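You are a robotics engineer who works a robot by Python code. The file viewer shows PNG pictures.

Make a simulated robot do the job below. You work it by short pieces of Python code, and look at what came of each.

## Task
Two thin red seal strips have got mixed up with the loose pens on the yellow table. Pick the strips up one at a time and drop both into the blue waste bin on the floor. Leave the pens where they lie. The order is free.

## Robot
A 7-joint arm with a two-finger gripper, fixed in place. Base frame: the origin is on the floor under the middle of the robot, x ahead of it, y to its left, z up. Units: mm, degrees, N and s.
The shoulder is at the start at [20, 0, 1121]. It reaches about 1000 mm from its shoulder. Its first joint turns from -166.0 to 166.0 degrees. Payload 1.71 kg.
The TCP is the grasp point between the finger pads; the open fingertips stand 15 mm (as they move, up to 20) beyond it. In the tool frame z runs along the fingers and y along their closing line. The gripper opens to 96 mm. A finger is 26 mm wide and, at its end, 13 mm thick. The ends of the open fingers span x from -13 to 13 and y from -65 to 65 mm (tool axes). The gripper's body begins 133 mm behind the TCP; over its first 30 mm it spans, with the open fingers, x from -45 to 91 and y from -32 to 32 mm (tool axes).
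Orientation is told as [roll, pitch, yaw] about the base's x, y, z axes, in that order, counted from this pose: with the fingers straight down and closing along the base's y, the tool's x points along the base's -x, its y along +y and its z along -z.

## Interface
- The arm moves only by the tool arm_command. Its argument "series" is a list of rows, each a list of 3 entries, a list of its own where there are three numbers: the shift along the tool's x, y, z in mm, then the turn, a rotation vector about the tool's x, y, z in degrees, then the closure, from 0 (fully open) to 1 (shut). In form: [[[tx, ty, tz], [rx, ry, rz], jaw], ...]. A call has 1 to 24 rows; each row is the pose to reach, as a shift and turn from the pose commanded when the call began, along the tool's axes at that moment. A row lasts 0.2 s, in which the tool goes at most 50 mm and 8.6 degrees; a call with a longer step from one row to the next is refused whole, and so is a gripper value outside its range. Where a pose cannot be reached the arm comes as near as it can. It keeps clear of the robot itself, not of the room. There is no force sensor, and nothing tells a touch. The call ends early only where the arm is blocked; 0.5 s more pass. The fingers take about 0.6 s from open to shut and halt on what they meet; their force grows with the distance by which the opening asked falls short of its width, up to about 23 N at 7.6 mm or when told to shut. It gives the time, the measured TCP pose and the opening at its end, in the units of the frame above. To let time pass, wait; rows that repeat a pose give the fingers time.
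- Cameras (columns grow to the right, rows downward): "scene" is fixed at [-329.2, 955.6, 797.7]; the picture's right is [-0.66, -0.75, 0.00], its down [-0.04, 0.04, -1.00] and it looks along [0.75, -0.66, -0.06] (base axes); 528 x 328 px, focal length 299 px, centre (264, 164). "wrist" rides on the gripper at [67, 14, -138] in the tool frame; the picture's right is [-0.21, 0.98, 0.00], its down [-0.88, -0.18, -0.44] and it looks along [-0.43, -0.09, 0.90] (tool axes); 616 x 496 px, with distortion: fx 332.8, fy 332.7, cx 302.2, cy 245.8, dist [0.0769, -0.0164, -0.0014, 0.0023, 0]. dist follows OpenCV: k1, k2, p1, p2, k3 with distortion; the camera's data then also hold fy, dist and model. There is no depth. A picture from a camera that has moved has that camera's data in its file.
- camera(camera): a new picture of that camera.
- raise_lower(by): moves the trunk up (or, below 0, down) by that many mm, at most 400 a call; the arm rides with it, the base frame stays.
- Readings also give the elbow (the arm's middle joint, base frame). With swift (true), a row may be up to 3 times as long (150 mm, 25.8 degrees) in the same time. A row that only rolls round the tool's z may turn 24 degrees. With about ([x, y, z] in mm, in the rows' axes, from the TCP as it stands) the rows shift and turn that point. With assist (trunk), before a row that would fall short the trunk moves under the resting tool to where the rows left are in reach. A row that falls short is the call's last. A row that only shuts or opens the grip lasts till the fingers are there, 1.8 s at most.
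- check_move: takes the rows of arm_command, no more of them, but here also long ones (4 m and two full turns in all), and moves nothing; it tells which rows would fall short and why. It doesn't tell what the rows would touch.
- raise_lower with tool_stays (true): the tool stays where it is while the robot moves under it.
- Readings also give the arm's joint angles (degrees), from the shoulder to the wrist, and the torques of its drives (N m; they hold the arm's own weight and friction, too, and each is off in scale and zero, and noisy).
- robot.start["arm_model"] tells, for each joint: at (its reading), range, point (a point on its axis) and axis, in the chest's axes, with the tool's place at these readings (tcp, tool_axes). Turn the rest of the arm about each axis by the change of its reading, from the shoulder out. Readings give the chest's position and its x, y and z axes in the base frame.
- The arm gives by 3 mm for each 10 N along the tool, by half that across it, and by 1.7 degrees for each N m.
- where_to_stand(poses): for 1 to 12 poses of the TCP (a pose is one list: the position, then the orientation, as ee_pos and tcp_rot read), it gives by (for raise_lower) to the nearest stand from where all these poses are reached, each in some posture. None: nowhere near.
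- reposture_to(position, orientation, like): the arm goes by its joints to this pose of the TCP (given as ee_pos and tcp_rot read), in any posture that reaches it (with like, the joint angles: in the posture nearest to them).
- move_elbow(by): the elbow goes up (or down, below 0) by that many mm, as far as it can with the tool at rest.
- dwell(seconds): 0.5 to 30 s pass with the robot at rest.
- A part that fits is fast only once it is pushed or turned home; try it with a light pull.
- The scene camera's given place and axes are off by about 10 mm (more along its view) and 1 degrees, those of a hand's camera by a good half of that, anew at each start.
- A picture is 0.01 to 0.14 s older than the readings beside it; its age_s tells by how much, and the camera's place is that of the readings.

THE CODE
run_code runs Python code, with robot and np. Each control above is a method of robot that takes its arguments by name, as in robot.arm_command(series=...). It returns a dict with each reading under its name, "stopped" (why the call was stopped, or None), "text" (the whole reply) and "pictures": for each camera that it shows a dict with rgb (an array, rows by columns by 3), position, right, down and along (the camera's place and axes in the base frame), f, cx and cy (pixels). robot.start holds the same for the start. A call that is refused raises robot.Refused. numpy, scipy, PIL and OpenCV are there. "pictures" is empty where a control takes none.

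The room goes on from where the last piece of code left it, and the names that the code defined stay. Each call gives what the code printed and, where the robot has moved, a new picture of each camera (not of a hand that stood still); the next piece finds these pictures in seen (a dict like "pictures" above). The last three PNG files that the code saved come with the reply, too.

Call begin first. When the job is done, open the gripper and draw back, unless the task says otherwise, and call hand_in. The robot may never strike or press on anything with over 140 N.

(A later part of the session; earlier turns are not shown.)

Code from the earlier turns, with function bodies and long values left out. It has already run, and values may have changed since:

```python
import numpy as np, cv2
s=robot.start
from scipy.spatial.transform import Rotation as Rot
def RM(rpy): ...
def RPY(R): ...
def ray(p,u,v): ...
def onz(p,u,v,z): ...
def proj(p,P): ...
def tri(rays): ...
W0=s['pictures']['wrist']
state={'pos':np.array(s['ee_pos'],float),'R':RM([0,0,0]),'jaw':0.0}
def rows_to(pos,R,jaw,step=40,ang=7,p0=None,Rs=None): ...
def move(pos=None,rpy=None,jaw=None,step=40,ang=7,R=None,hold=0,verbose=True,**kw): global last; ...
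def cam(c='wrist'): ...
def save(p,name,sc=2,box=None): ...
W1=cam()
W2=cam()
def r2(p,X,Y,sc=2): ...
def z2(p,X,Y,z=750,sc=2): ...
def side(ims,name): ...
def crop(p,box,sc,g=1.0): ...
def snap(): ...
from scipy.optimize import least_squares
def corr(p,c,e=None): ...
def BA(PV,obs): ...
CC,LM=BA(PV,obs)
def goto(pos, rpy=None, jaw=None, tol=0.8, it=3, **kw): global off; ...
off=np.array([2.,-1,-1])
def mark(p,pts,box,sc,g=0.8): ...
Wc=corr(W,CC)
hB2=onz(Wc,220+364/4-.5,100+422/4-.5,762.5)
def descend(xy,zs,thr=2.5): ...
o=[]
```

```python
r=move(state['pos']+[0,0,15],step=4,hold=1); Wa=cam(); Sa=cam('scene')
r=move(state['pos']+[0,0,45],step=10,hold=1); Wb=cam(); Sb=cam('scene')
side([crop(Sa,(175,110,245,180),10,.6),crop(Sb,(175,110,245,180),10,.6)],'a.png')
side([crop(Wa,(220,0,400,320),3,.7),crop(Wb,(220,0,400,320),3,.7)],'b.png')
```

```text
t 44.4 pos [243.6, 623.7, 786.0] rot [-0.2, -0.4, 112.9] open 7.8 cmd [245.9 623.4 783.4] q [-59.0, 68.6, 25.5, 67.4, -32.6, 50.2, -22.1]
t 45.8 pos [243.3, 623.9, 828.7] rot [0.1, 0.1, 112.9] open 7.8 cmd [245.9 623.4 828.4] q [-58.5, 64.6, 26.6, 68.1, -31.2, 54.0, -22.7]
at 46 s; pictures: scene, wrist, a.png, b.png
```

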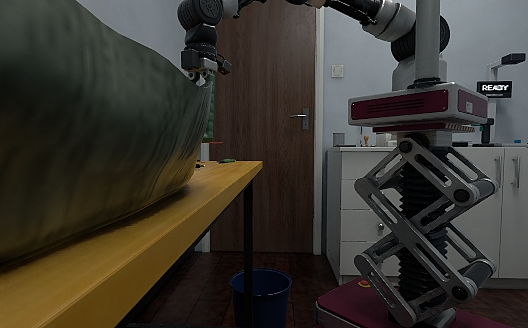

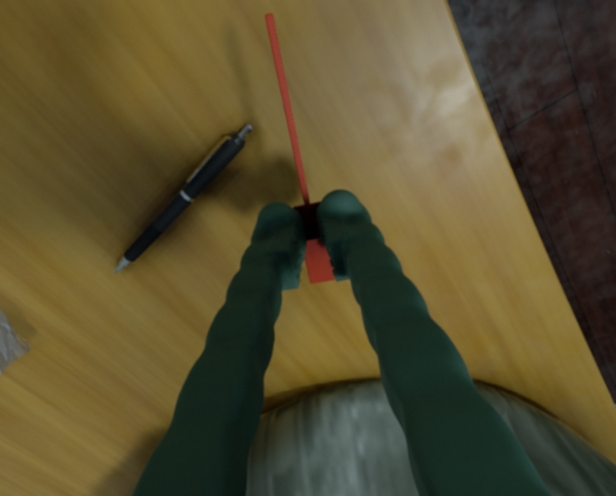

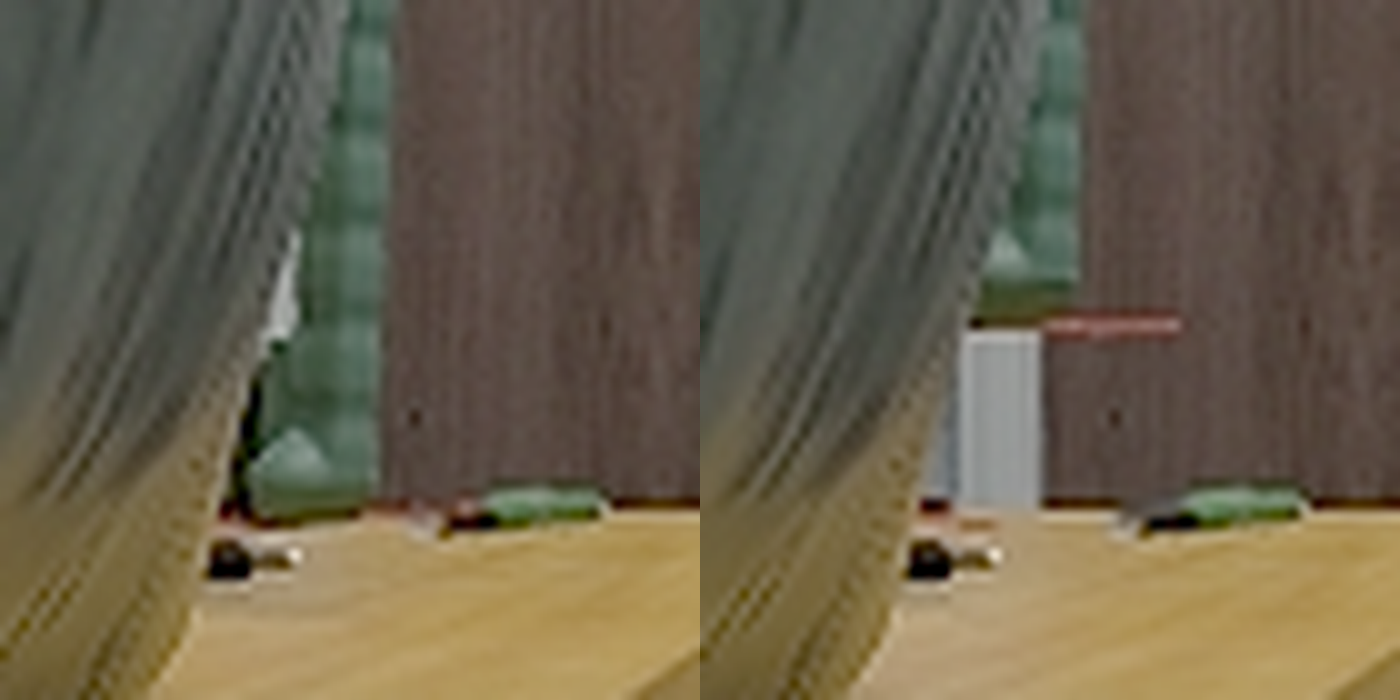

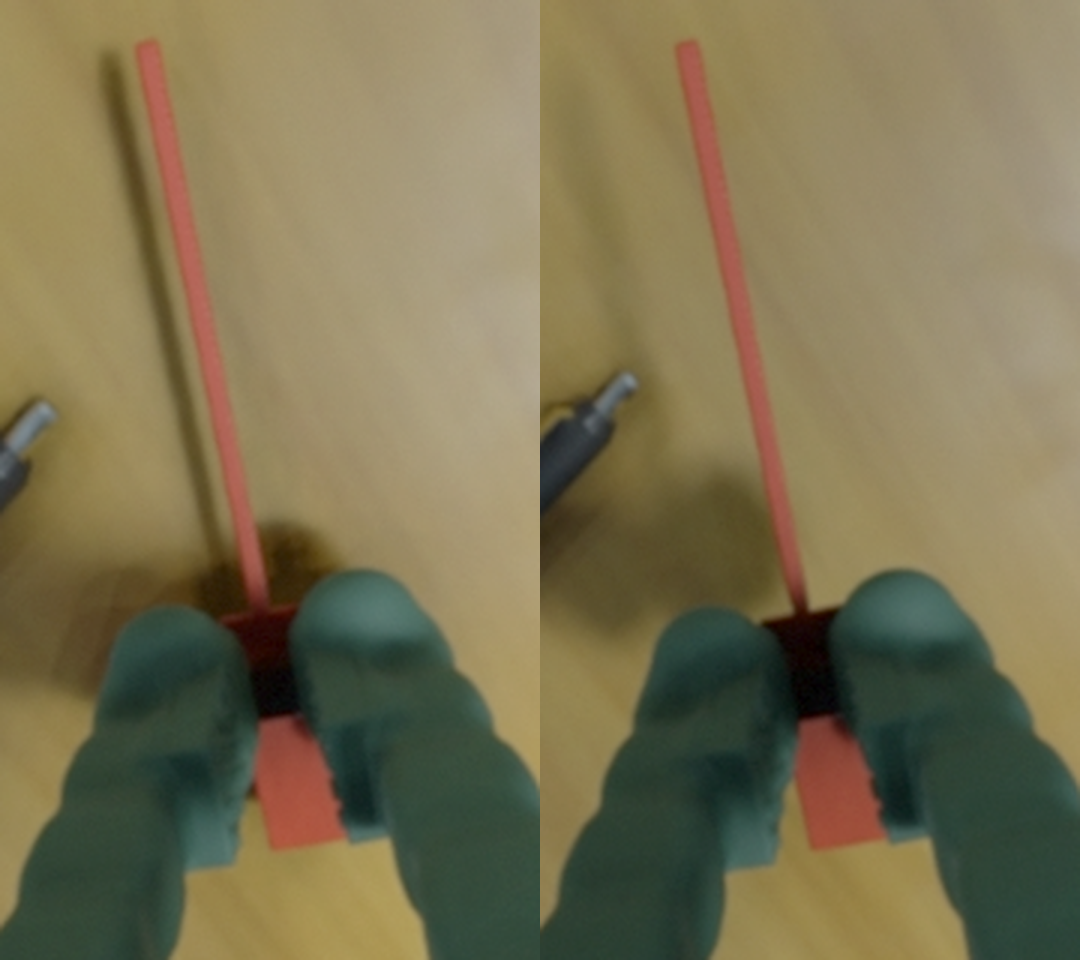

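```python
CC2=CC.copy(); CC2[:3]+=7.3*np.array([0,-0.44,0.90])
r=move([260,590,870],step=20)
r=move([450,300,870],[0,0,100],step=25)
r=move([545,165,860],[0,0,90],step=25,hold=1)
WB1=cam(); save(WB1,'a.png'); print(r['text'])
```

```text
t 46.8 pos [256.5, 589.6, 868.6] rot [0.1, 0.2, 112.9] open 7.8 cmd [260. 590. 870.] q [-53.5, 57.8, 29.1, 77.1, -32.3, 53.1, -22.2]
t 50.2 pos [449.3, 301.1, 870.3] rot [-0.1, 0.2, 100.1] open 7.8 cmd [450. 300. 870.] q [-17.7, 44.0, 25.6, 106.5, -32.1, 35.9, -36.7]
t 52.2 pos [543.8, 166.2, 861.4] rot [-0.2, 0.1, 89.8] open 7.8 cmd [545. 165. 860.] q [-1.4, 46.8, 24.1, 101.3, -30.2, 37.4, -47.1]
t: 52.2
ee_pos: [543.8, 166.2, 861.4]
tcp_rot: [-0.2, 0.1, 89.8]
opening: 7.8
joint angles: [-1.4, 46.8, 24.1, 101.3, -30.2, 37.4, -47.1]
joint torques: [-0.81, -23.31, 1.39, -5.67, -0.2, 0.01, -0.08]
elbow: [336.2, 25.7, 1370.9]
joints allow a turn about the tool's z of: [290.0, -150.0]
trunk travel left (down, up): [-200.0, 186.0]
chest position: [18.5, 0.2, 1122.3]
chest axes: [[0.9999, 0.0, -0.0165], [0.0, 1.0, -0.0003], [0.0165, 0.0003, 0.9999]]
at 52 s; pictures: scene, wrist, a.png
```

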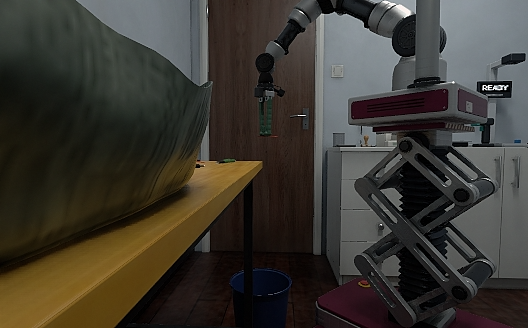

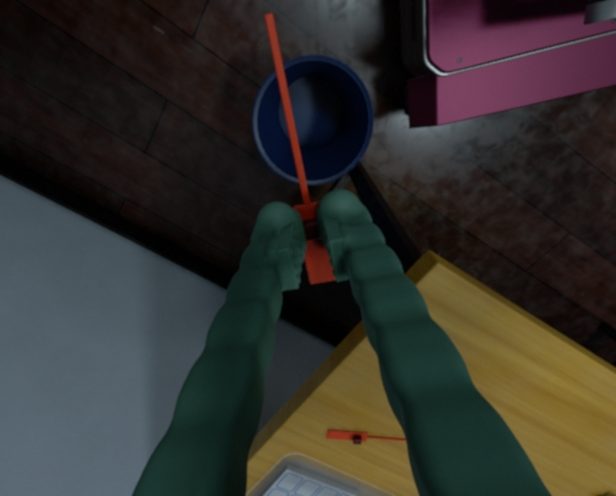

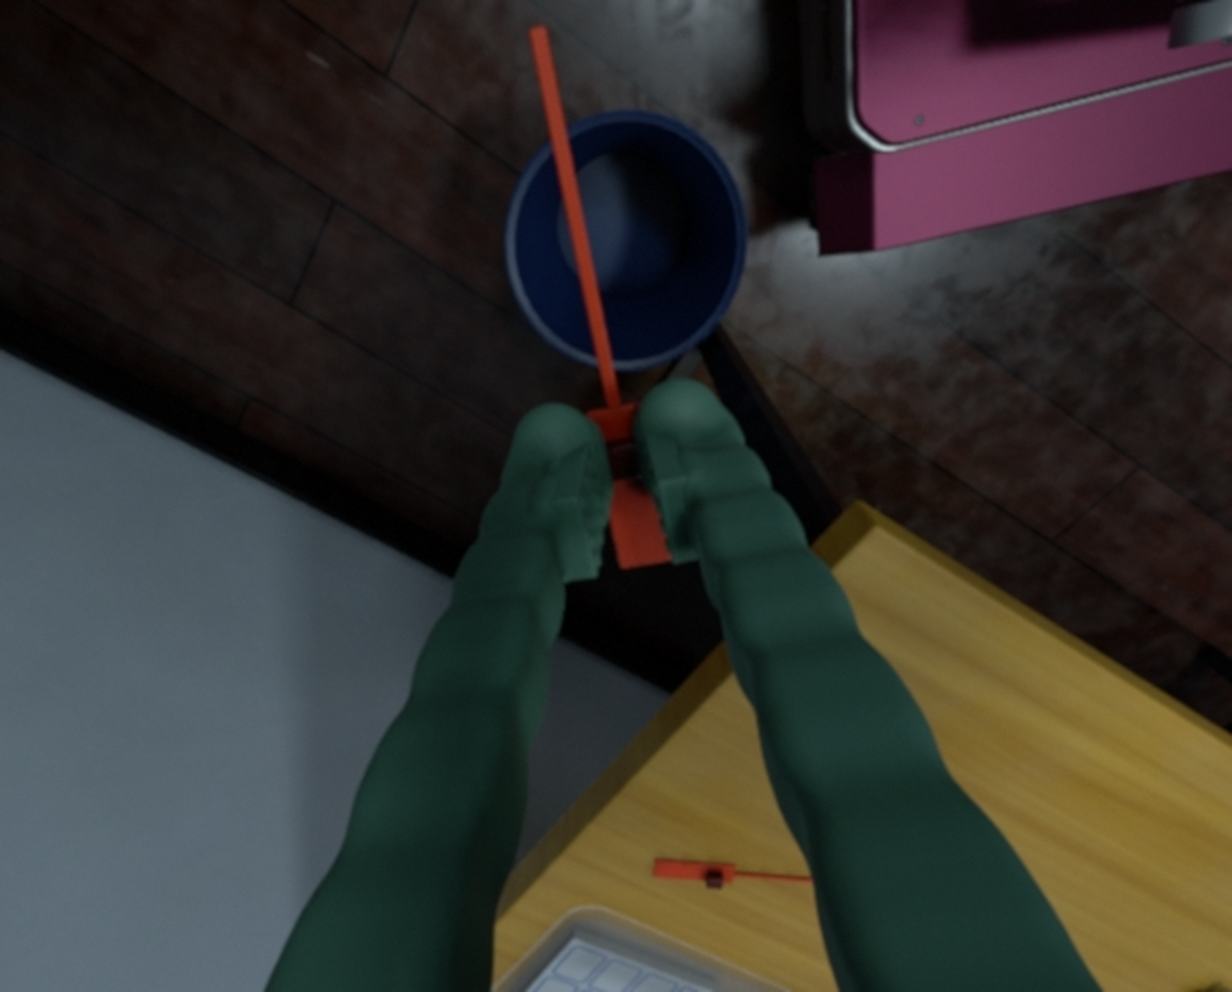

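```python
A=corr(WB1,CC2);B=corr(W0,CC2)
rim=[(A,505,240),(A,748,235),(A,630,110),(A,625,372),(A,540,333),(A,715,148),(A,712,333),(A,540,150),(B,430,225),(B,545,353),(B,463,315),(B,465,148),(B,625,308),(B,510,120)]
def f(x): return [np.linalg.norm(z2(p,u,v,x[2])[:2]-x[:2])-x[3] for p,u,v in rim]
sol=least_squares(f,[525,209,277,120]); print(sol.x,sol.fun); BIN=sol.x
print('corner',z2(A,877,524,750),z2(B,530,141,750))
for z in [550,450,380,330]:
    print(z,robot.where_to_stand(poses=[[[535,185,z],[0,0,90]]])['text'])
d=state['R'].T@(np.array([540,180,450])-state['pos'])
print(robot.check_move(series=[[list(map(float,d*k/8)),[0,0,0],1.0] for k in range(1,9)])['text'])
```

```text
[540.4 194.8 280.3 120.7] [ 0.3  1.   0.9  0.5 -1.1  1.8  1.3  1.  -0.9  0.8 -0.5 -3.3 -1.2 -0.6]
corner [455.2 258.9 750. ] [457. 259. 750.]
Traceback (most recent call last):
  File "code18", line 8, in <module>
    print(z,robot.where_to_stand(poses=[[[535,185,z],[0,0,90]]])['text'])
            ~~~~~~~~~~~~~~~~~~~~^^^^^^^^^^^^^^^^^^^^^^^^^^^^^^^^
Refused: a pose must be a list of 6 entries
at 52 s; pictures: none, as the robot has not moved
```

```python
for z in [550,450,380,330]:
    print(z,robot.where_to_stand(poses=[[545,175,z,0,0,90]])['text'])
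d=state['R'].T@(np.array([545,175,400])-state['pos'])
print(robot.check_move(series=[[list(map(float,d*k/10)),[0,0,0],1.0] for k in range(1,11)])['text'])
```

```text
550 by: -100.0
450 by: -200.0
380 by: -200.0
330 by: -200.0
every row is in reach
at 52 s; pictures: scene, wrist
```

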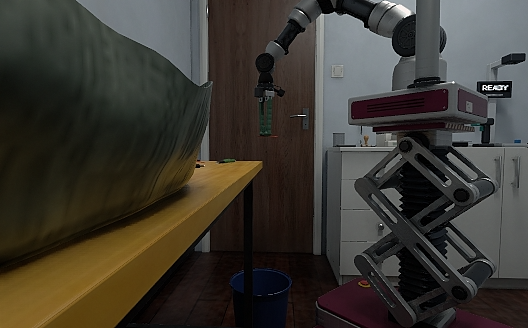

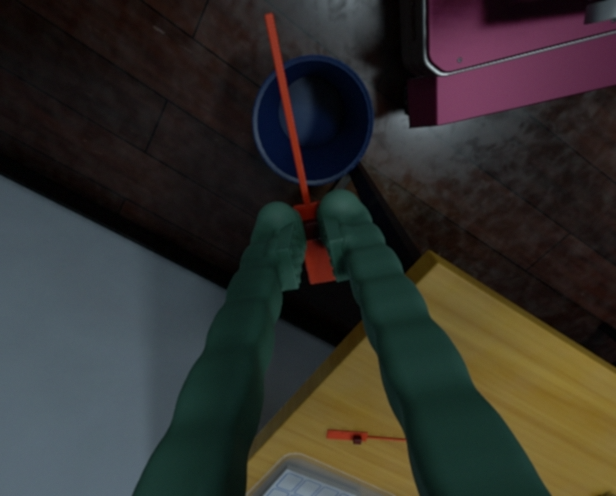

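```python
r=move([550,185,700],step=25)
r=robot.raise_lower(by=-150); print(r['text'])
state['pos']=state['pos']+[0,0,-150]
save(cam('scene'),'a.png',3)
```

```text
t 54.0 pos [546.7, 186.7, 699.2] rot [-0.2, 0.0, 89.8] open 7.8 cmd [550. 185. 700.] q [-9.4, 65.5, 15.2, 93.4, -35.4, 25.0, -41.6]
t: 56.4
ee_pos: [547.0, 185.0, 548.9]
tcp_rot: [-0.1, 0.1, 89.8]
opening: 7.8
joint angles: [-8.5, 65.5, 16.6, 92.9, -37.0, 26.2, -40.6]
joint torques: [-2.06, -24.83, 0.97, -5.32, -0.3, -0.03, -0.14]
elbow: [393.8, 65.7, 1101.4]
trunk travel left (down, up): [-50.0, 336.0]
chest position: [15.4, -0.5, 968.8]
chest axes: [[0.9999, 0.0, -0.0168], [0.0, 1.0, -0.0001], [0.0168, 0.0001, 0.9999]]
at 56 s; pictures: scene, wrist, a.png
```

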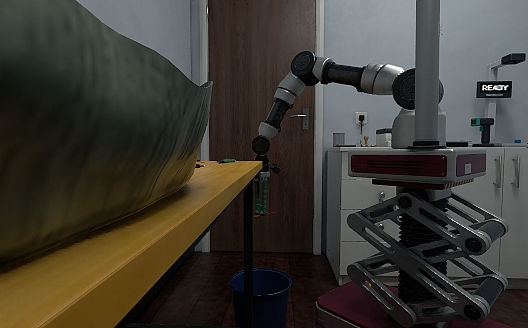

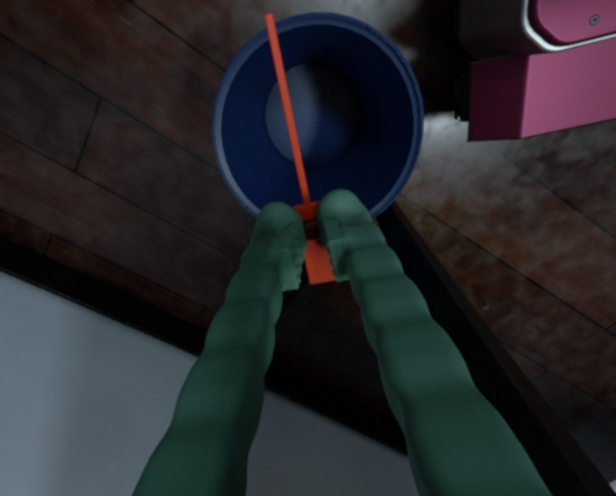

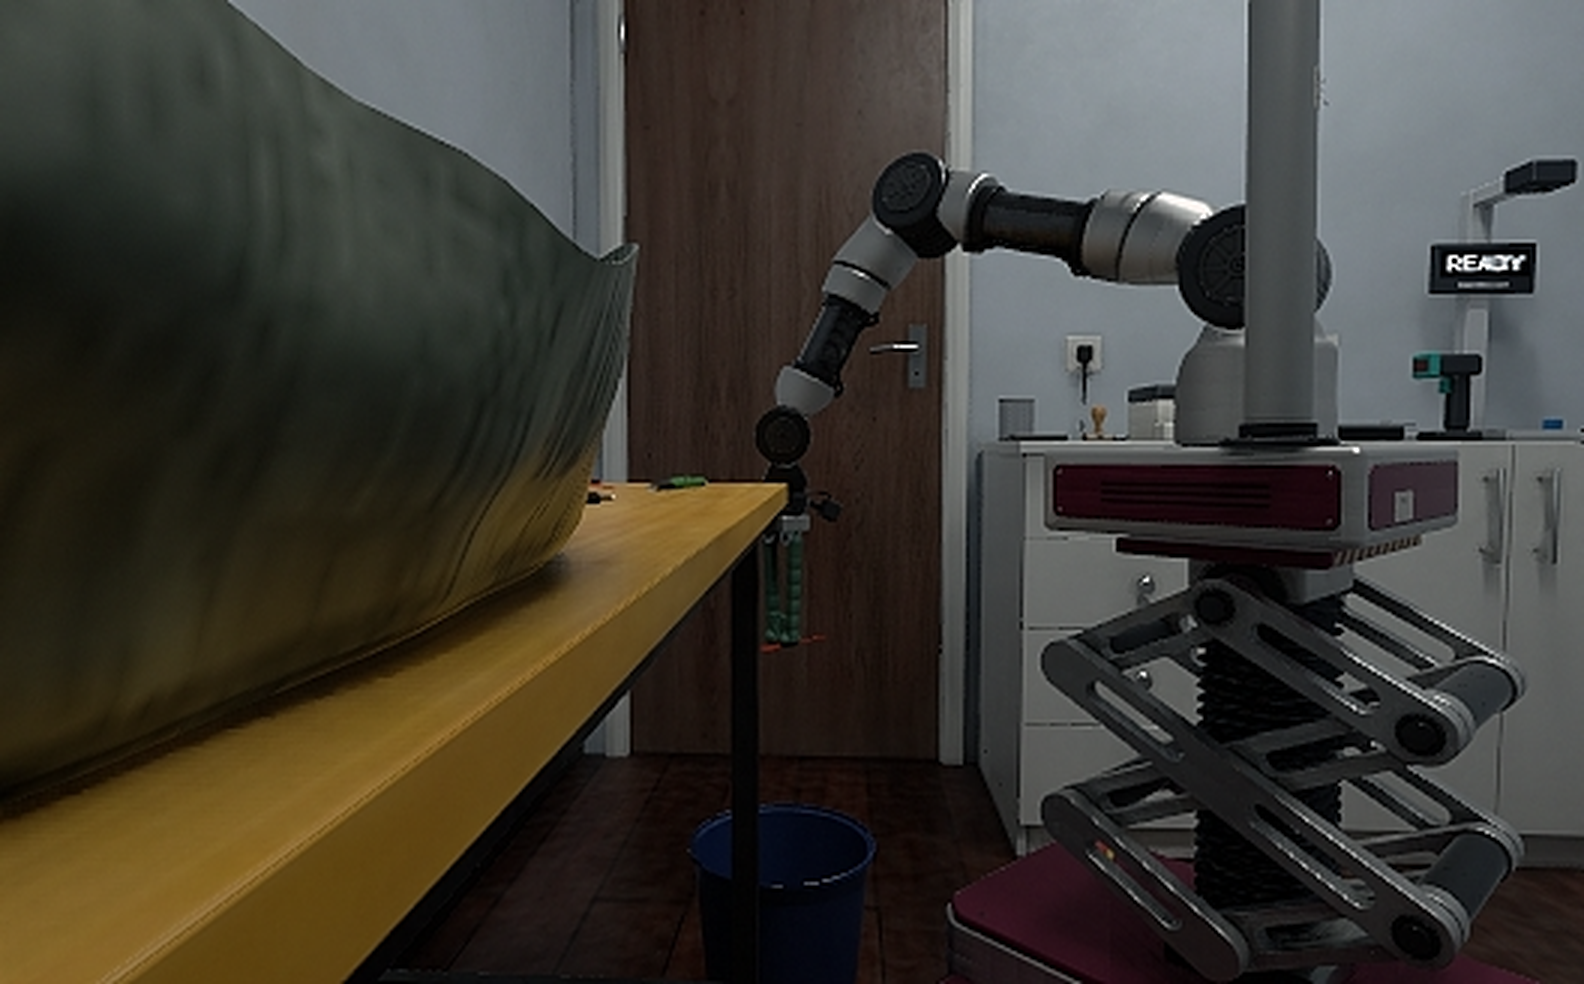

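```python
AM=s['arm_model']
def fk(r):
    q=np.array(r['joint angles'])-np.array(AM['at']); pts=np.array(AM['point']+[AM['tcp']],float); ax=np.array(AM['axis'],float)
    for i in range(7):
        Rm=Rot.from_rotvec(ax[i]/np.linalg.norm(ax[i])*q[i],degrees=True).as_matrix()
        pts[i+1:]=(pts[i+1:]-pts[i])@Rm.T+pts[i]; ax[i+1:]=ax[i+1:]@Rm.T
    return pts@np.array(r['chest axes'])+np.array(r['chest position'])
def tabledist(r):
    P=fk(r); c=np.array([456,259.]); e1=np.array([0.61,0.79]); e2=np.array([-0.79,0.61]); best=[]
    for a,b in zip(P[1:-1],P[2:]):
        Q=a+np.linspace(0,1,30)[:,None]*(b-a); u=(Q[:,:2]-c)@e1; v=(Q[:,:2]-c)@e2
        dz=np.maximum(np.maximum(Q[:,2]-750,680-Q[:,2]),0)
        best.append(np.sqrt(np.minimum(u,0)**2+np.minimum(v,0)**2+dz**2).min())
    return np.array(best)
r=robot.raise_lower(by=-48); state['pos']=state['pos']+[0,0,-48]; print(r['ee_pos'],tabledist(r))
r=move([550,190,420],step=25); print(tabledist(r),r['elbow'])
d=state['R'].T@(np.array([550,195,300])-state['pos'])
print(robot.check_move(series=[[list(map(float,d*k/4)),[0,0,0],1.0] for k in range(1,5)])['text'])
```

```text
[547.6, 186.7, 501.5] [451.5 365.  267.9 105.4 104.1 104.8]
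t 58.8 pos [546.6, 191.7, 418.6] rot [-0.2, 0.1, 89.8] open 7.8 cmd [550. 190. 420.] q [-11.1, 76.3, 13.7, 84.9, -38.0, 22.6, -39.9]
[434.  293.3 198.7 101.7 101.7 121.8] [412.0, 85.5, 984.6]
every row is in reach
at 59 s; pictures: scene, wrist
```

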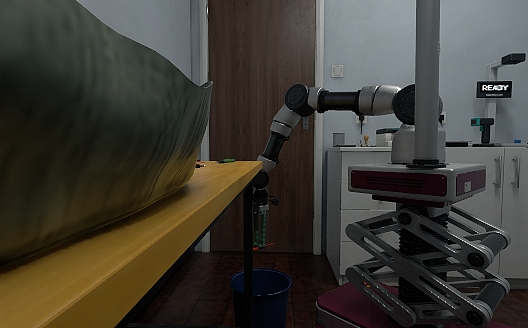

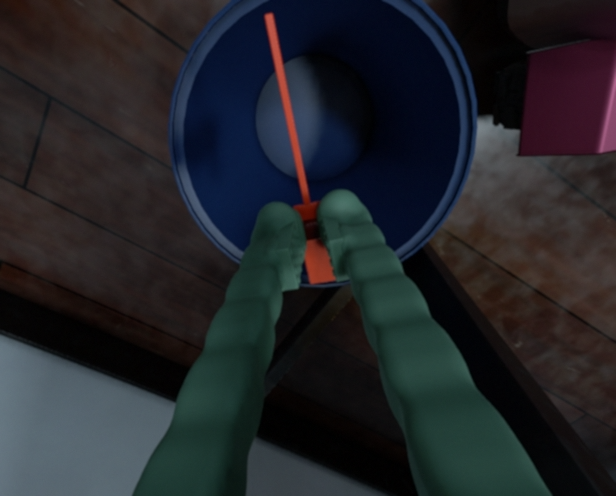

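```python
r=move([550,192,360],step=20); td=tabledist(r); print(td,r['elbow'])
if td.min()>88:
    r=move([550,194,300],step=20,hold=1); print(tabledist(r),r['elbow'])
save(cam('scene'),'a.png',5,(200,120,360,328))
```

```text
t 60.0 pos [546.7, 192.5, 358.8] rot [-0.1, 0.0, 89.8] open 7.8 cmd [550. 192. 360.] q [-12.0, 84.4, 13.0, 77.4, -38.4, 21.6, -40.6]
[423.4 245.4 157.4 102.7 115.2 161.5] [410.9, 91.5, 926.4]
t 61.2 pos [546.8, 193.8, 301.1] rot [-0.2, 0.1, 89.8] open 7.8 cmd [550. 194. 300.] q [-12.5, 92.9, 13.3, 68.2, -38.4, 22.2, -42.1]
[414.9 205.9 131.9 106.5 151.1 209.3] [409.0, 94.9, 865.4]
at 61 s; pictures: scene, wrist, a.png
```

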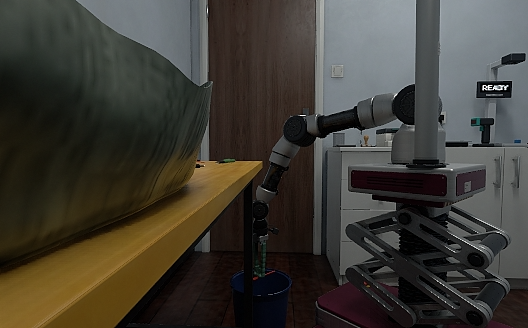

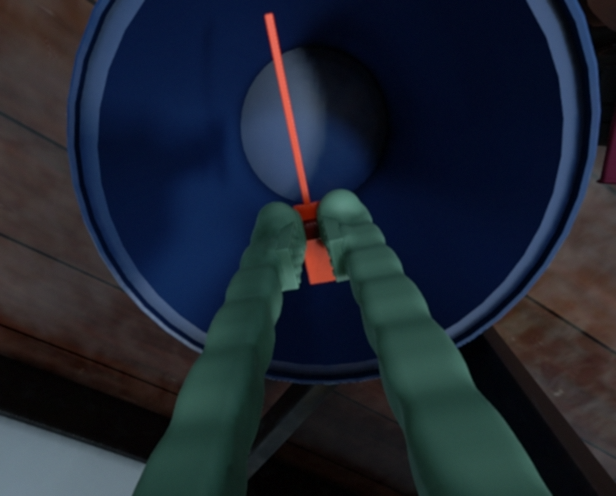

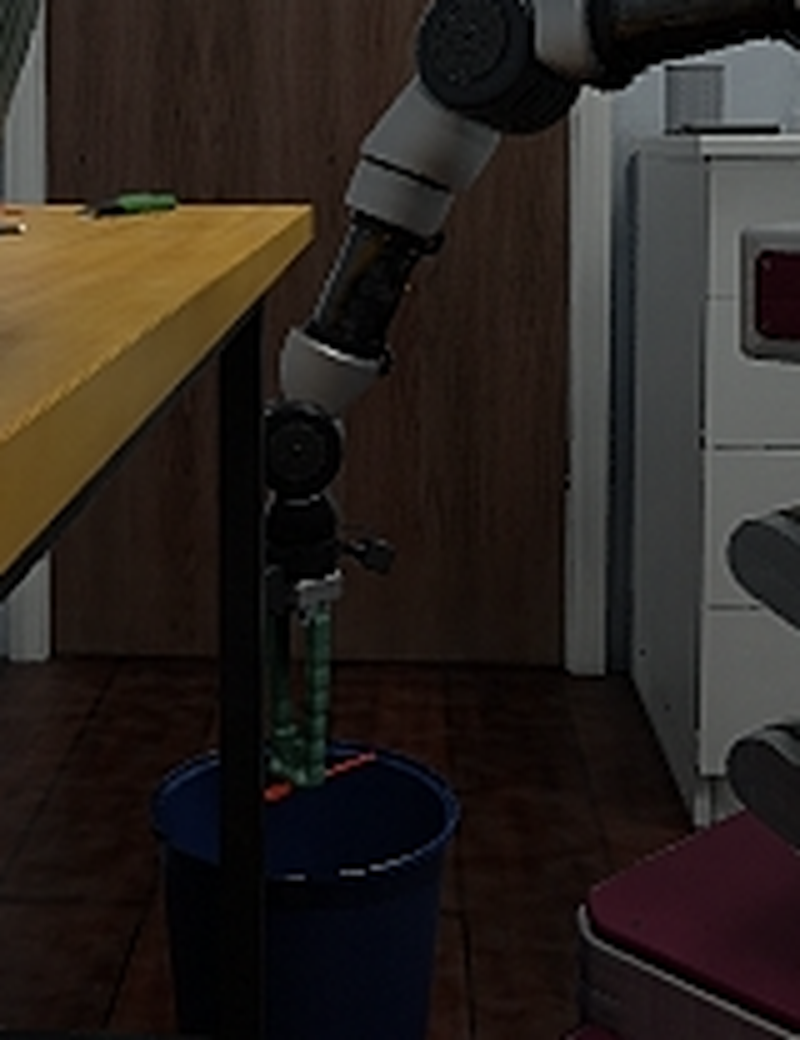

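```python
r=move([549,200,282],step=10,hold=1); print(tabledist(r))
r=move(jaw=0.4,hold=3)
robot.dwell(seconds=1)
W=cam(); crop(W,(150,0,470,300),4,.6).save('a.png')
```

```text
t 62.0 pos [545.5, 201.9, 281.8] rot [-0.1, 0.1, 89.8] open 7.8 cmd [549. 200. 282.] q [-13.2, 96.0, 13.9, 64.2, -38.2, 23.2, -42.6]
[411.8 192.4 123.8 102.9 162.5 223.6]
t 63.4 pos [545.4, 200.7, 284.0] rot [0.1, 0.0, 89.9] open 57.8 cmd [549. 200. 282.] q [-13.0, 96.1, 14.1, 64.0, -38.1, 23.5, -42.9]
at 64 s; pictures: scene, wrist, a.png
```

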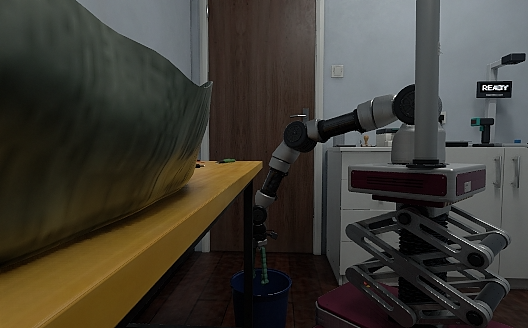

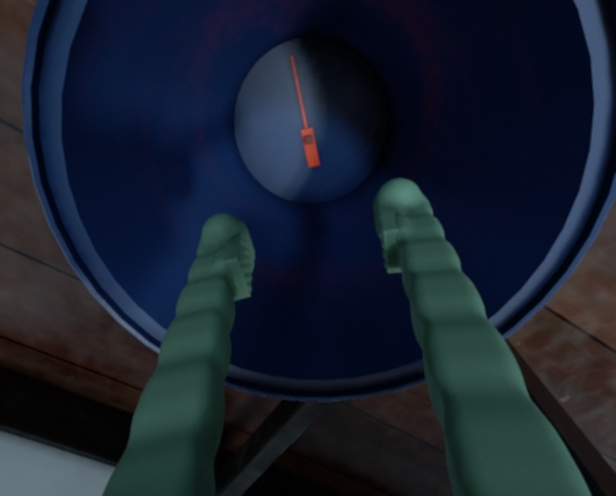

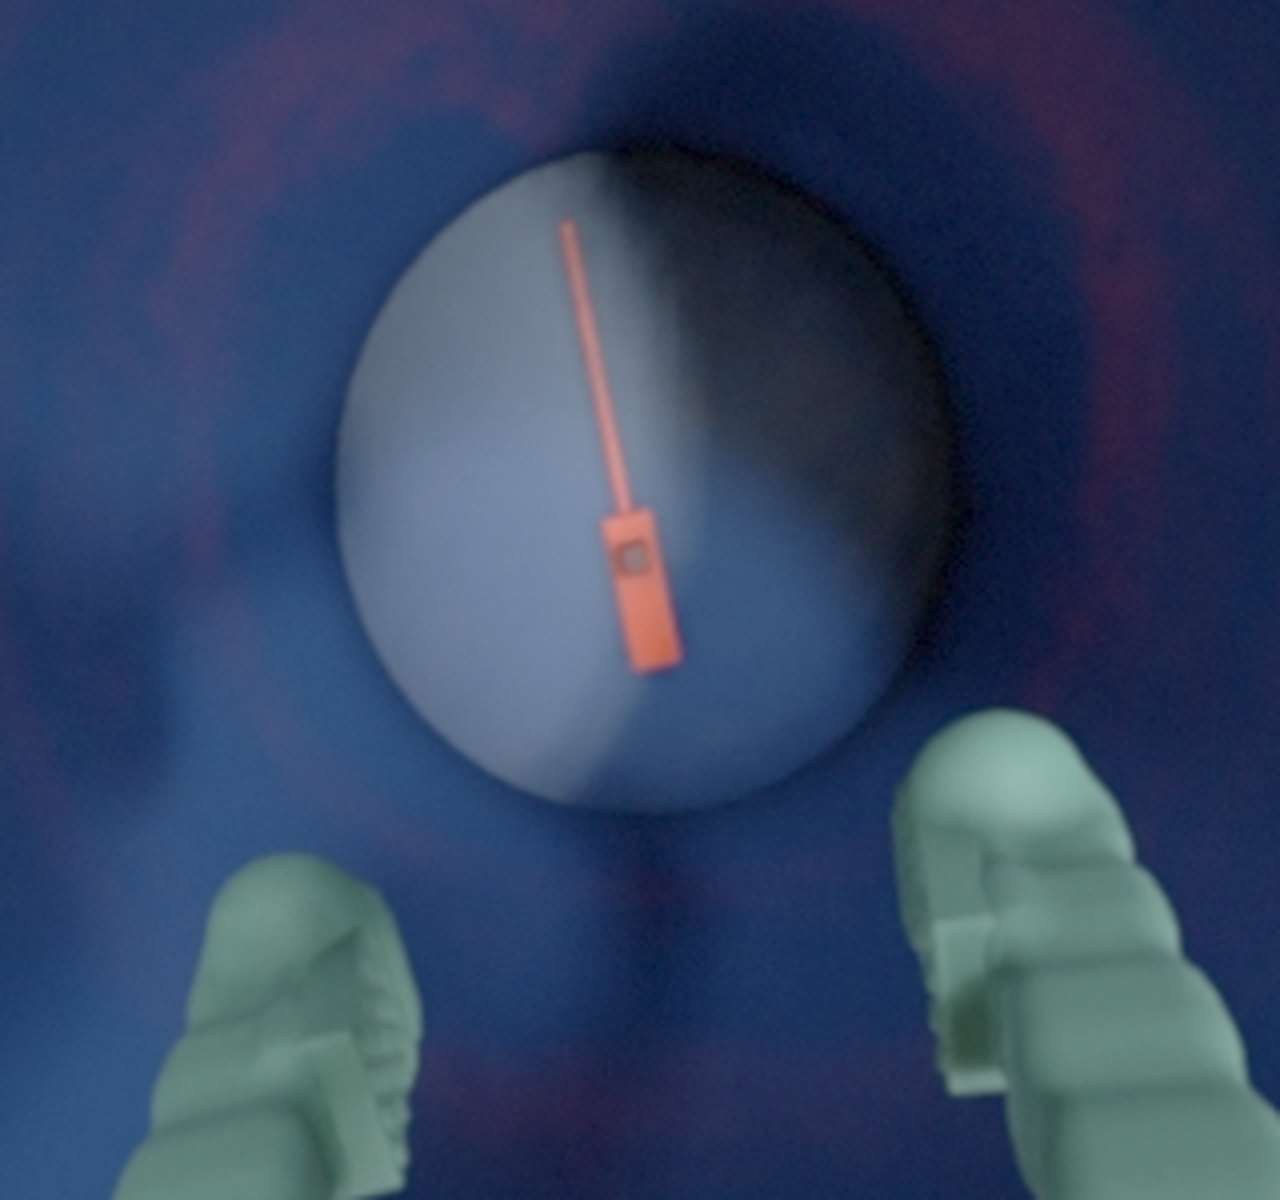

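```python
r=move([550,188,420],step=30); print(tabledist(r))
r=move([550,183,502],step=30)
r=robot.raise_lower(by=198); state['pos']=state['pos']+[0,0,198]; print(r['ee_pos'],r['trunk travel left (down, up)'])
r=move([550,183,900],jaw=0.0)
r=move([520,330,900],[0,0,60],hold=1); V1=snap(); save(V1,'a.png')
r=move([470,370,920],[0,0,35],hold=1); V2=snap(); save(V2,'b.png')
```

```text
t 65.9 pos [547.7, 187.4, 421.4] rot [0.0, 0.0, 89.9] open 57.8 cmd [550. 188. 420.] q [-10.9, 75.8, 13.6, 85.5, -37.3, 22.4, -40.7]
[434.6 296.6 202.1 103.2 103.2 121.4]
t 66.9 pos [551.9, 183.1, 501.8] rot [0.0, 0.0, 90.0] open 57.8 cmd [550. 183. 502.] q [-8.4, 66.0, 16.3, 92.0, -36.0, 26.4, -42.0]
[551.4, 183.5, 698.8] [-200.0, 186.0]
t 71.3 pos [553.3, 181.3, 899.1] rot [0.1, 0.0, 89.9] open 95.6 cmd [550. 183. 900.] q [-0.8, 44.7, 27.3, 97.8, -28.4, 43.6, -47.8]
t 73.0 pos [520.3, 329.8, 897.1] rot [0.1, -0.2, 59.8] open 95.6 cmd [520. 330. 900.] q [-22.2, 47.3, 19.0, 88.8, -19.9, 46.2, -10.7]
t 74.3 pos [472.3, 370.0, 918.8] rot [0.0, -0.1, 35.0] open 95.6 cmd [470. 370. 920.] q [-32.2, 43.1, 12.8, 91.8, -13.2, 45.6, 15.7]
at 74 s; pictures: scene, wrist, a.png, b.png
```

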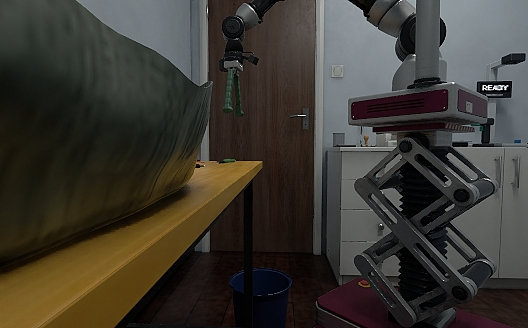

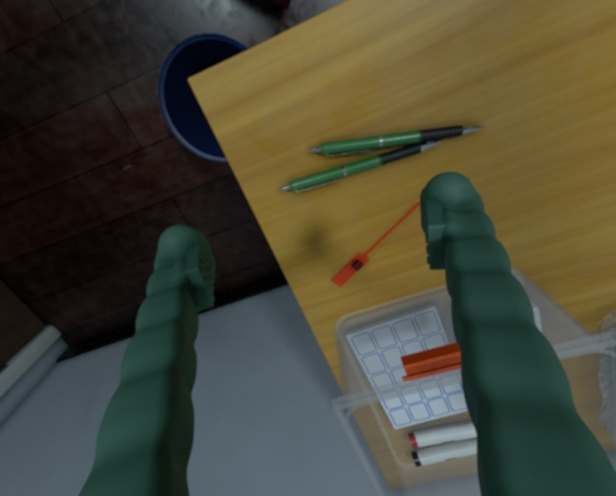

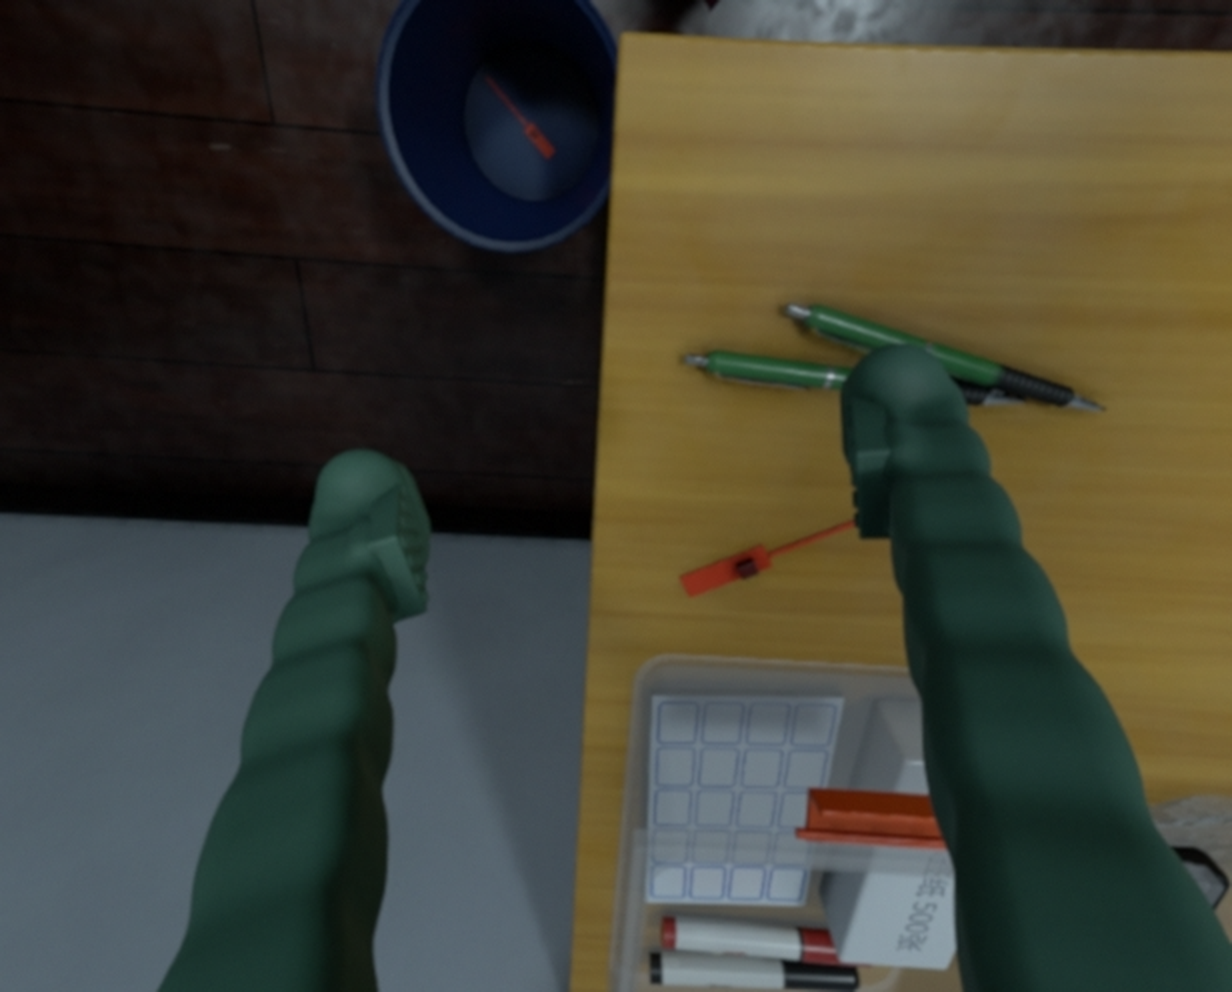

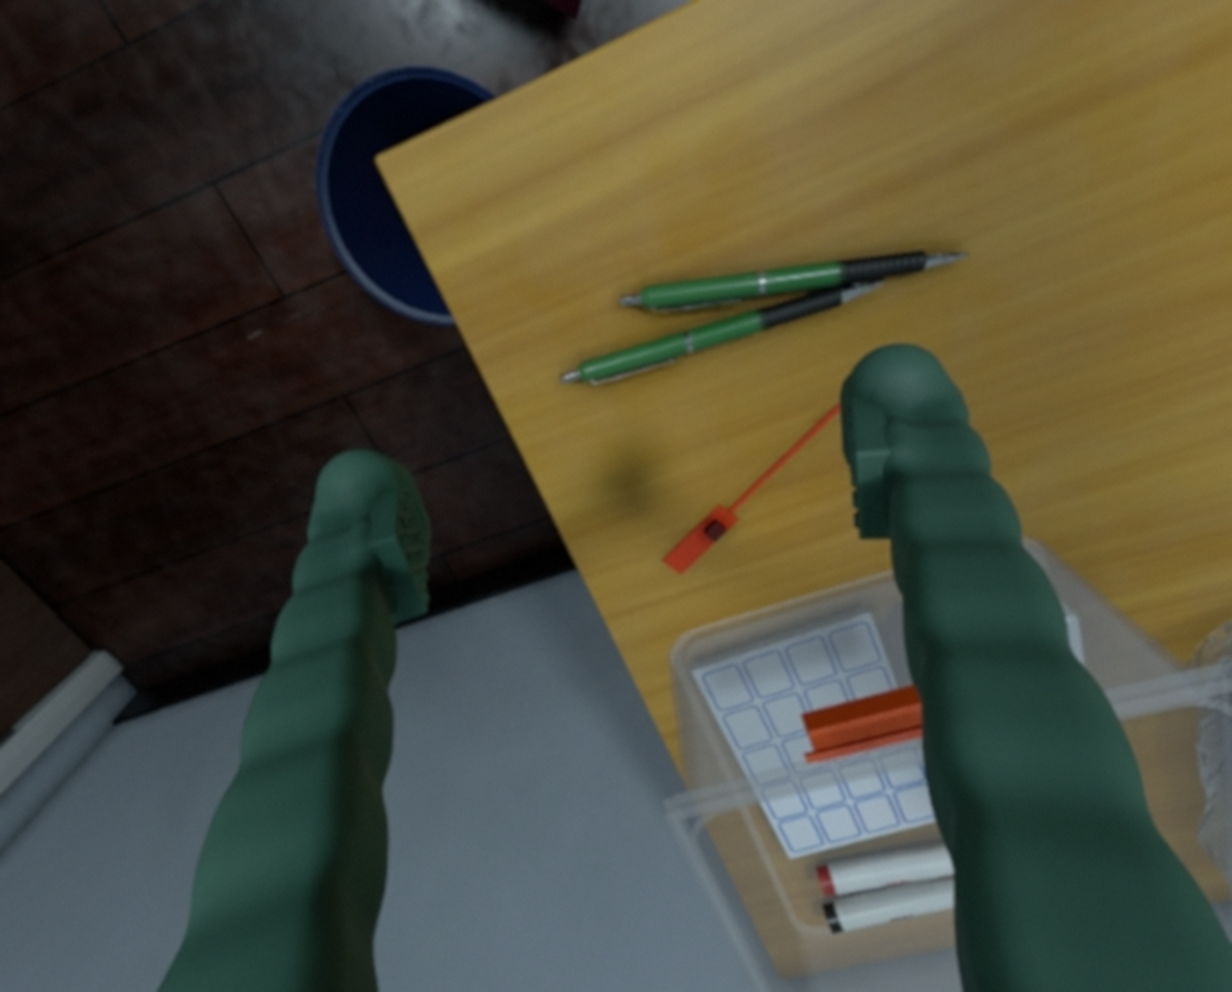

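```python
c=lambda p:corr(p,CC2)
v1,v2,w1,w2=c(V1),c(V2),c(W1),c(W2)
T={}
for n,o in dict(latchlow=[(v1,809,789),(v2,803,714),(w1,744,560),(w2,606,833)],latchtop=[(v1,796,835),(v2,806,759),(w1,767,580),(w2,625,846)],rim=[(v1,633,830),(v2,664,800),(w1,702,661),(w2,583,905)],
   head=[(v1,747,568),(v2,714,529),(w1,665,460),(w2,565,702)],end=[(v1,685,587),(v2,671,566),(w1,659,502),(w2,563,728)],neck=[(v1,769,554),(v2,730,511)],pen1=[(v1,683,359),(v2,561,379)],pen2=[(v1,783,309),(v2,620,301)],pen2b=[(v1,1105,409),(v2,968,255)]).items():
    P,e=tri([r2(*a) for a in o]); T[n]=P; print(n,P,np.array(e))
print('latch other end',z2(w2,683,749,T['latchlow'][2]),z2(w2,706,764,T['latchtop'][2]),'rim other',z2(w1,995,345,T['rim'][2]))
print('box base',z2(v1,640,668,750),z2(v1,670,655,750),z2(v1,905,668,750))
hA=T['head']; u=LM['endA'][:2]-LM['tailA'][:2]; u/=np.linalg.norm(u); print('dir',np.degrees(np.arctan2(u[1],u[0])))
n_=np.array([-u[1],u[0]])
for k,P in list(T.items())+[('latch2',z2(w2,683,749,T['latchlow'][2])),('latch2t',z2(w2,706,764,T['latchtop'][2]))]: print(k,round((P-hA)[:2]@u,1),round((P-hA)[:2]@n_,1),round(P[2],1))
```

```text
latchlow [568.1 489.1 856. ] [2.2 3.2 1.4 3.4]
latchtop [582.7 499.3 859.1] [0.3 0.6 0.5 0.9]
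rim [629.3 459.2 859.4] [1.6 2.2 0.5 4.2]
head [551.5 459.3 755.6] [0.1 0.6 0.6 1.1]
end [582.5 450.4 751.6] [0.1 0.4 0.4 0.6]
neck [540.2 463.  750.9] [0.3 0.3]
pen1 [510.1 358.9 751. ] [0.1 0.1]
pen2 [467.3 369.7 751.4] [0.2 0.2]
pen2b [395.1 491.5 756.4] [0.4 0.4]
latch other end [509.8 549.7 856. ] [521.2 561.6 859.1] rim other [479.5 605.1 859.4]
box base [634.7 476.6 750. ] [616.8 480.4 750. ] [528.8 568.1 750. ]
dir -16.0642410501221
latchlow 7.7 33.2 856.0
latchtop 18.9 47.1 859.1
rim 74.8 21.5 859.4
head 0.0 0.0 755.6
end 32.3 0.0 751.6
neck -11.9 0.4 750.9
pen1 -12.0 -108.0 751.0
pen2 -56.1 -109.4 751.4
pen2b -159.2 -12.3 756.4
latch2 -65.1 75.3 856.0
latch2t -57.5 90.0 859.1
at 74 s; pictures: none, as the robot has not moved
```

```python
# where the block sat in the first grasp, in tool axes
pg=c(o[0][1]) if False else None
pg=c(Wa)  # picture after the first lift
Rg=RM([-0.2,-0.4,112.9]); tg=np.array([243.6,623.7,786.0])
Pb=onz(pg,311.5,229,786.0-770+756); print('held block in tool axes',Rg.T@(Pb-tg))
yawA=73.9
off=np.array([0.,0,0])
r=move([535,420,920],[0,0,yawA],jaw=0.76)
r=goto([550,454,890],it=1)
W=snap();Wc=c(W);tcp=np.array(r['ee_pos'])
mark(Wc,[T['head'],T['end'],T['latchlow'],T['latchtop']],(0,0,616,496),2).save('a.png')
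```

```text
held block in tool axes [-1.8  0.1 14. ]
t 76.0 pos [535.9, 418.9, 919.2] rot [0.2, 0.1, 73.8] open 23.1 cmd [535. 420. 920.] q [-28.9, 54.8, 22.0, 69.2, -21.6, 59.4, -20.6]
t 77.4 pos [551.2, 455.3, 889.3] rot [0.1, 0.0, 73.7] open 23.1 off [ 1.8  1.4 -0.4] q [-32.3, 62.4, 21.3, 57.8, -21.9, 62.8, -20.9] tq [-1.8, -28.4, 1.3, -7.87, -0.12, 0.12, -0.14]
at 77 s; pictures: scene, wrist, a.png
```

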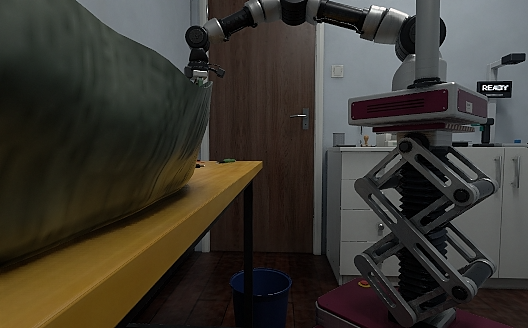

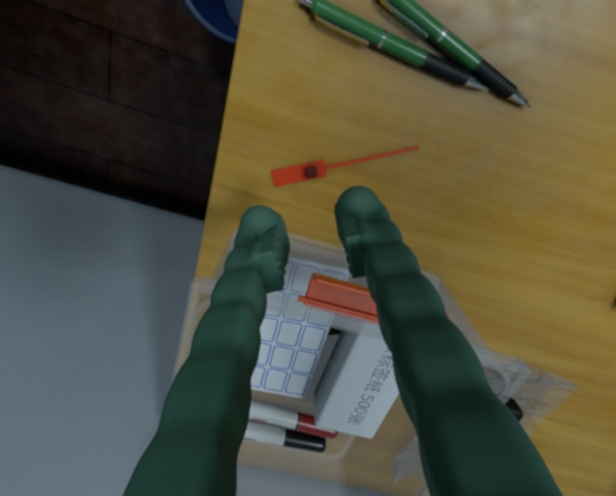

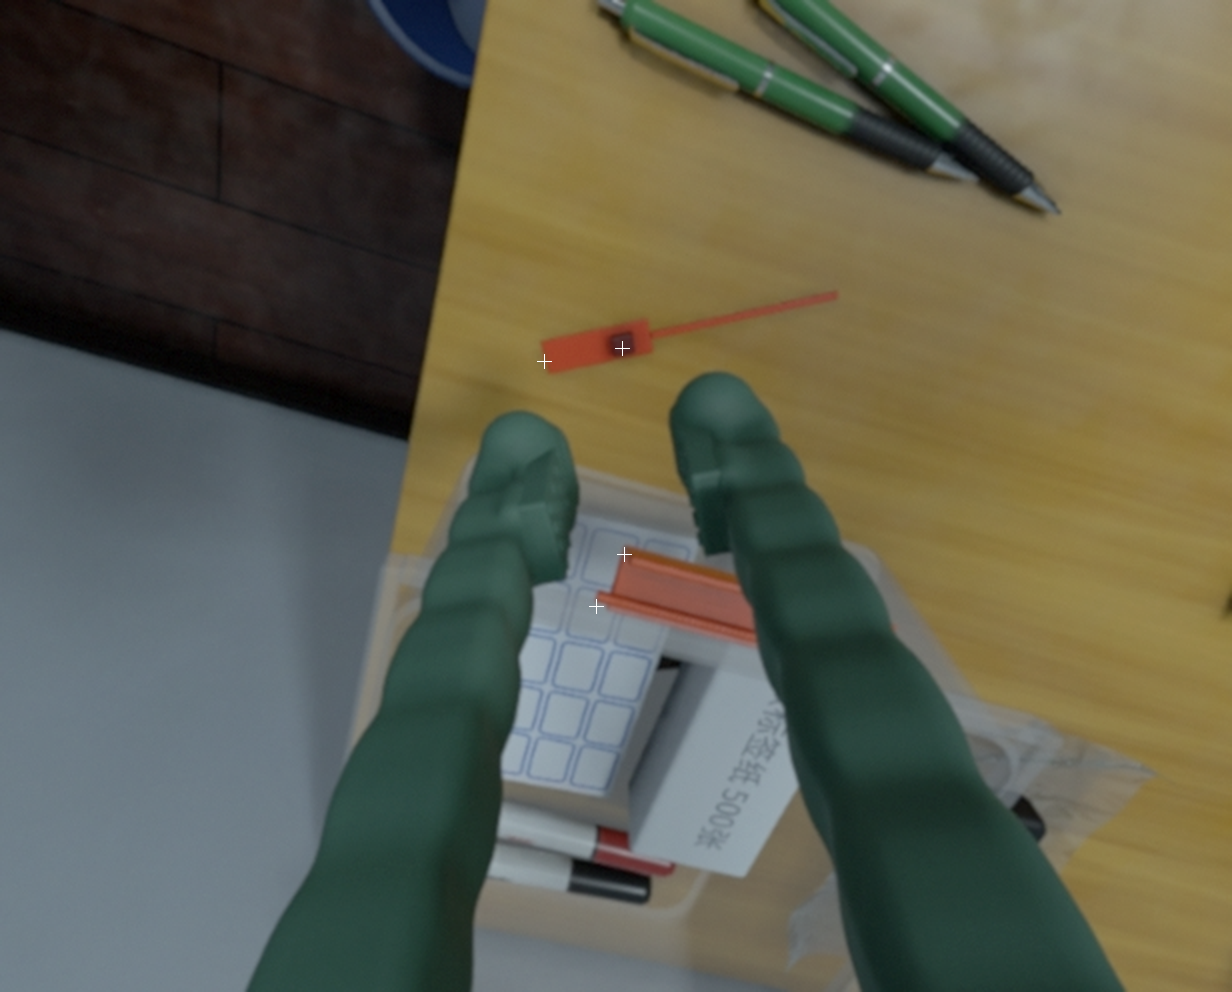

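```python
r=move(np.array([550,455,840])+off,step=12,hold=1); Wa=cam()
r=move(np.array([550,456,795])+off,step=12,hold=1); Wb=cam(); tcp=np.array(r['ee_pos'])
side([mark(c(Wa),[T['head'],T['latchlow']],(180,100,440,496),2.4),mark(c(Wb),[T['head'],tcp-[0,0,14],tcp-[0,0,39]],(220,120,420,340),4.3)],'a.png')
```

```text
t 79.0 pos [551.7, 456.6, 838.2] rot [0.1, 0.0, 73.7] open 23.1 cmd [551.8 456.4 839.6] q [-33.0, 66.9, 20.3, 56.7, -22.5, 59.1, -20.7]
t 80.3 pos [550.9, 457.8, 793.2] rot [0.1, 0.0, 73.7] open 23.1 cmd [551.8 457.4 794.6] q [-33.5, 71.2, 19.4, 55.5, -23.0, 55.9, -20.6]
at 80 s; pictures: scene, wrist, a.png
```

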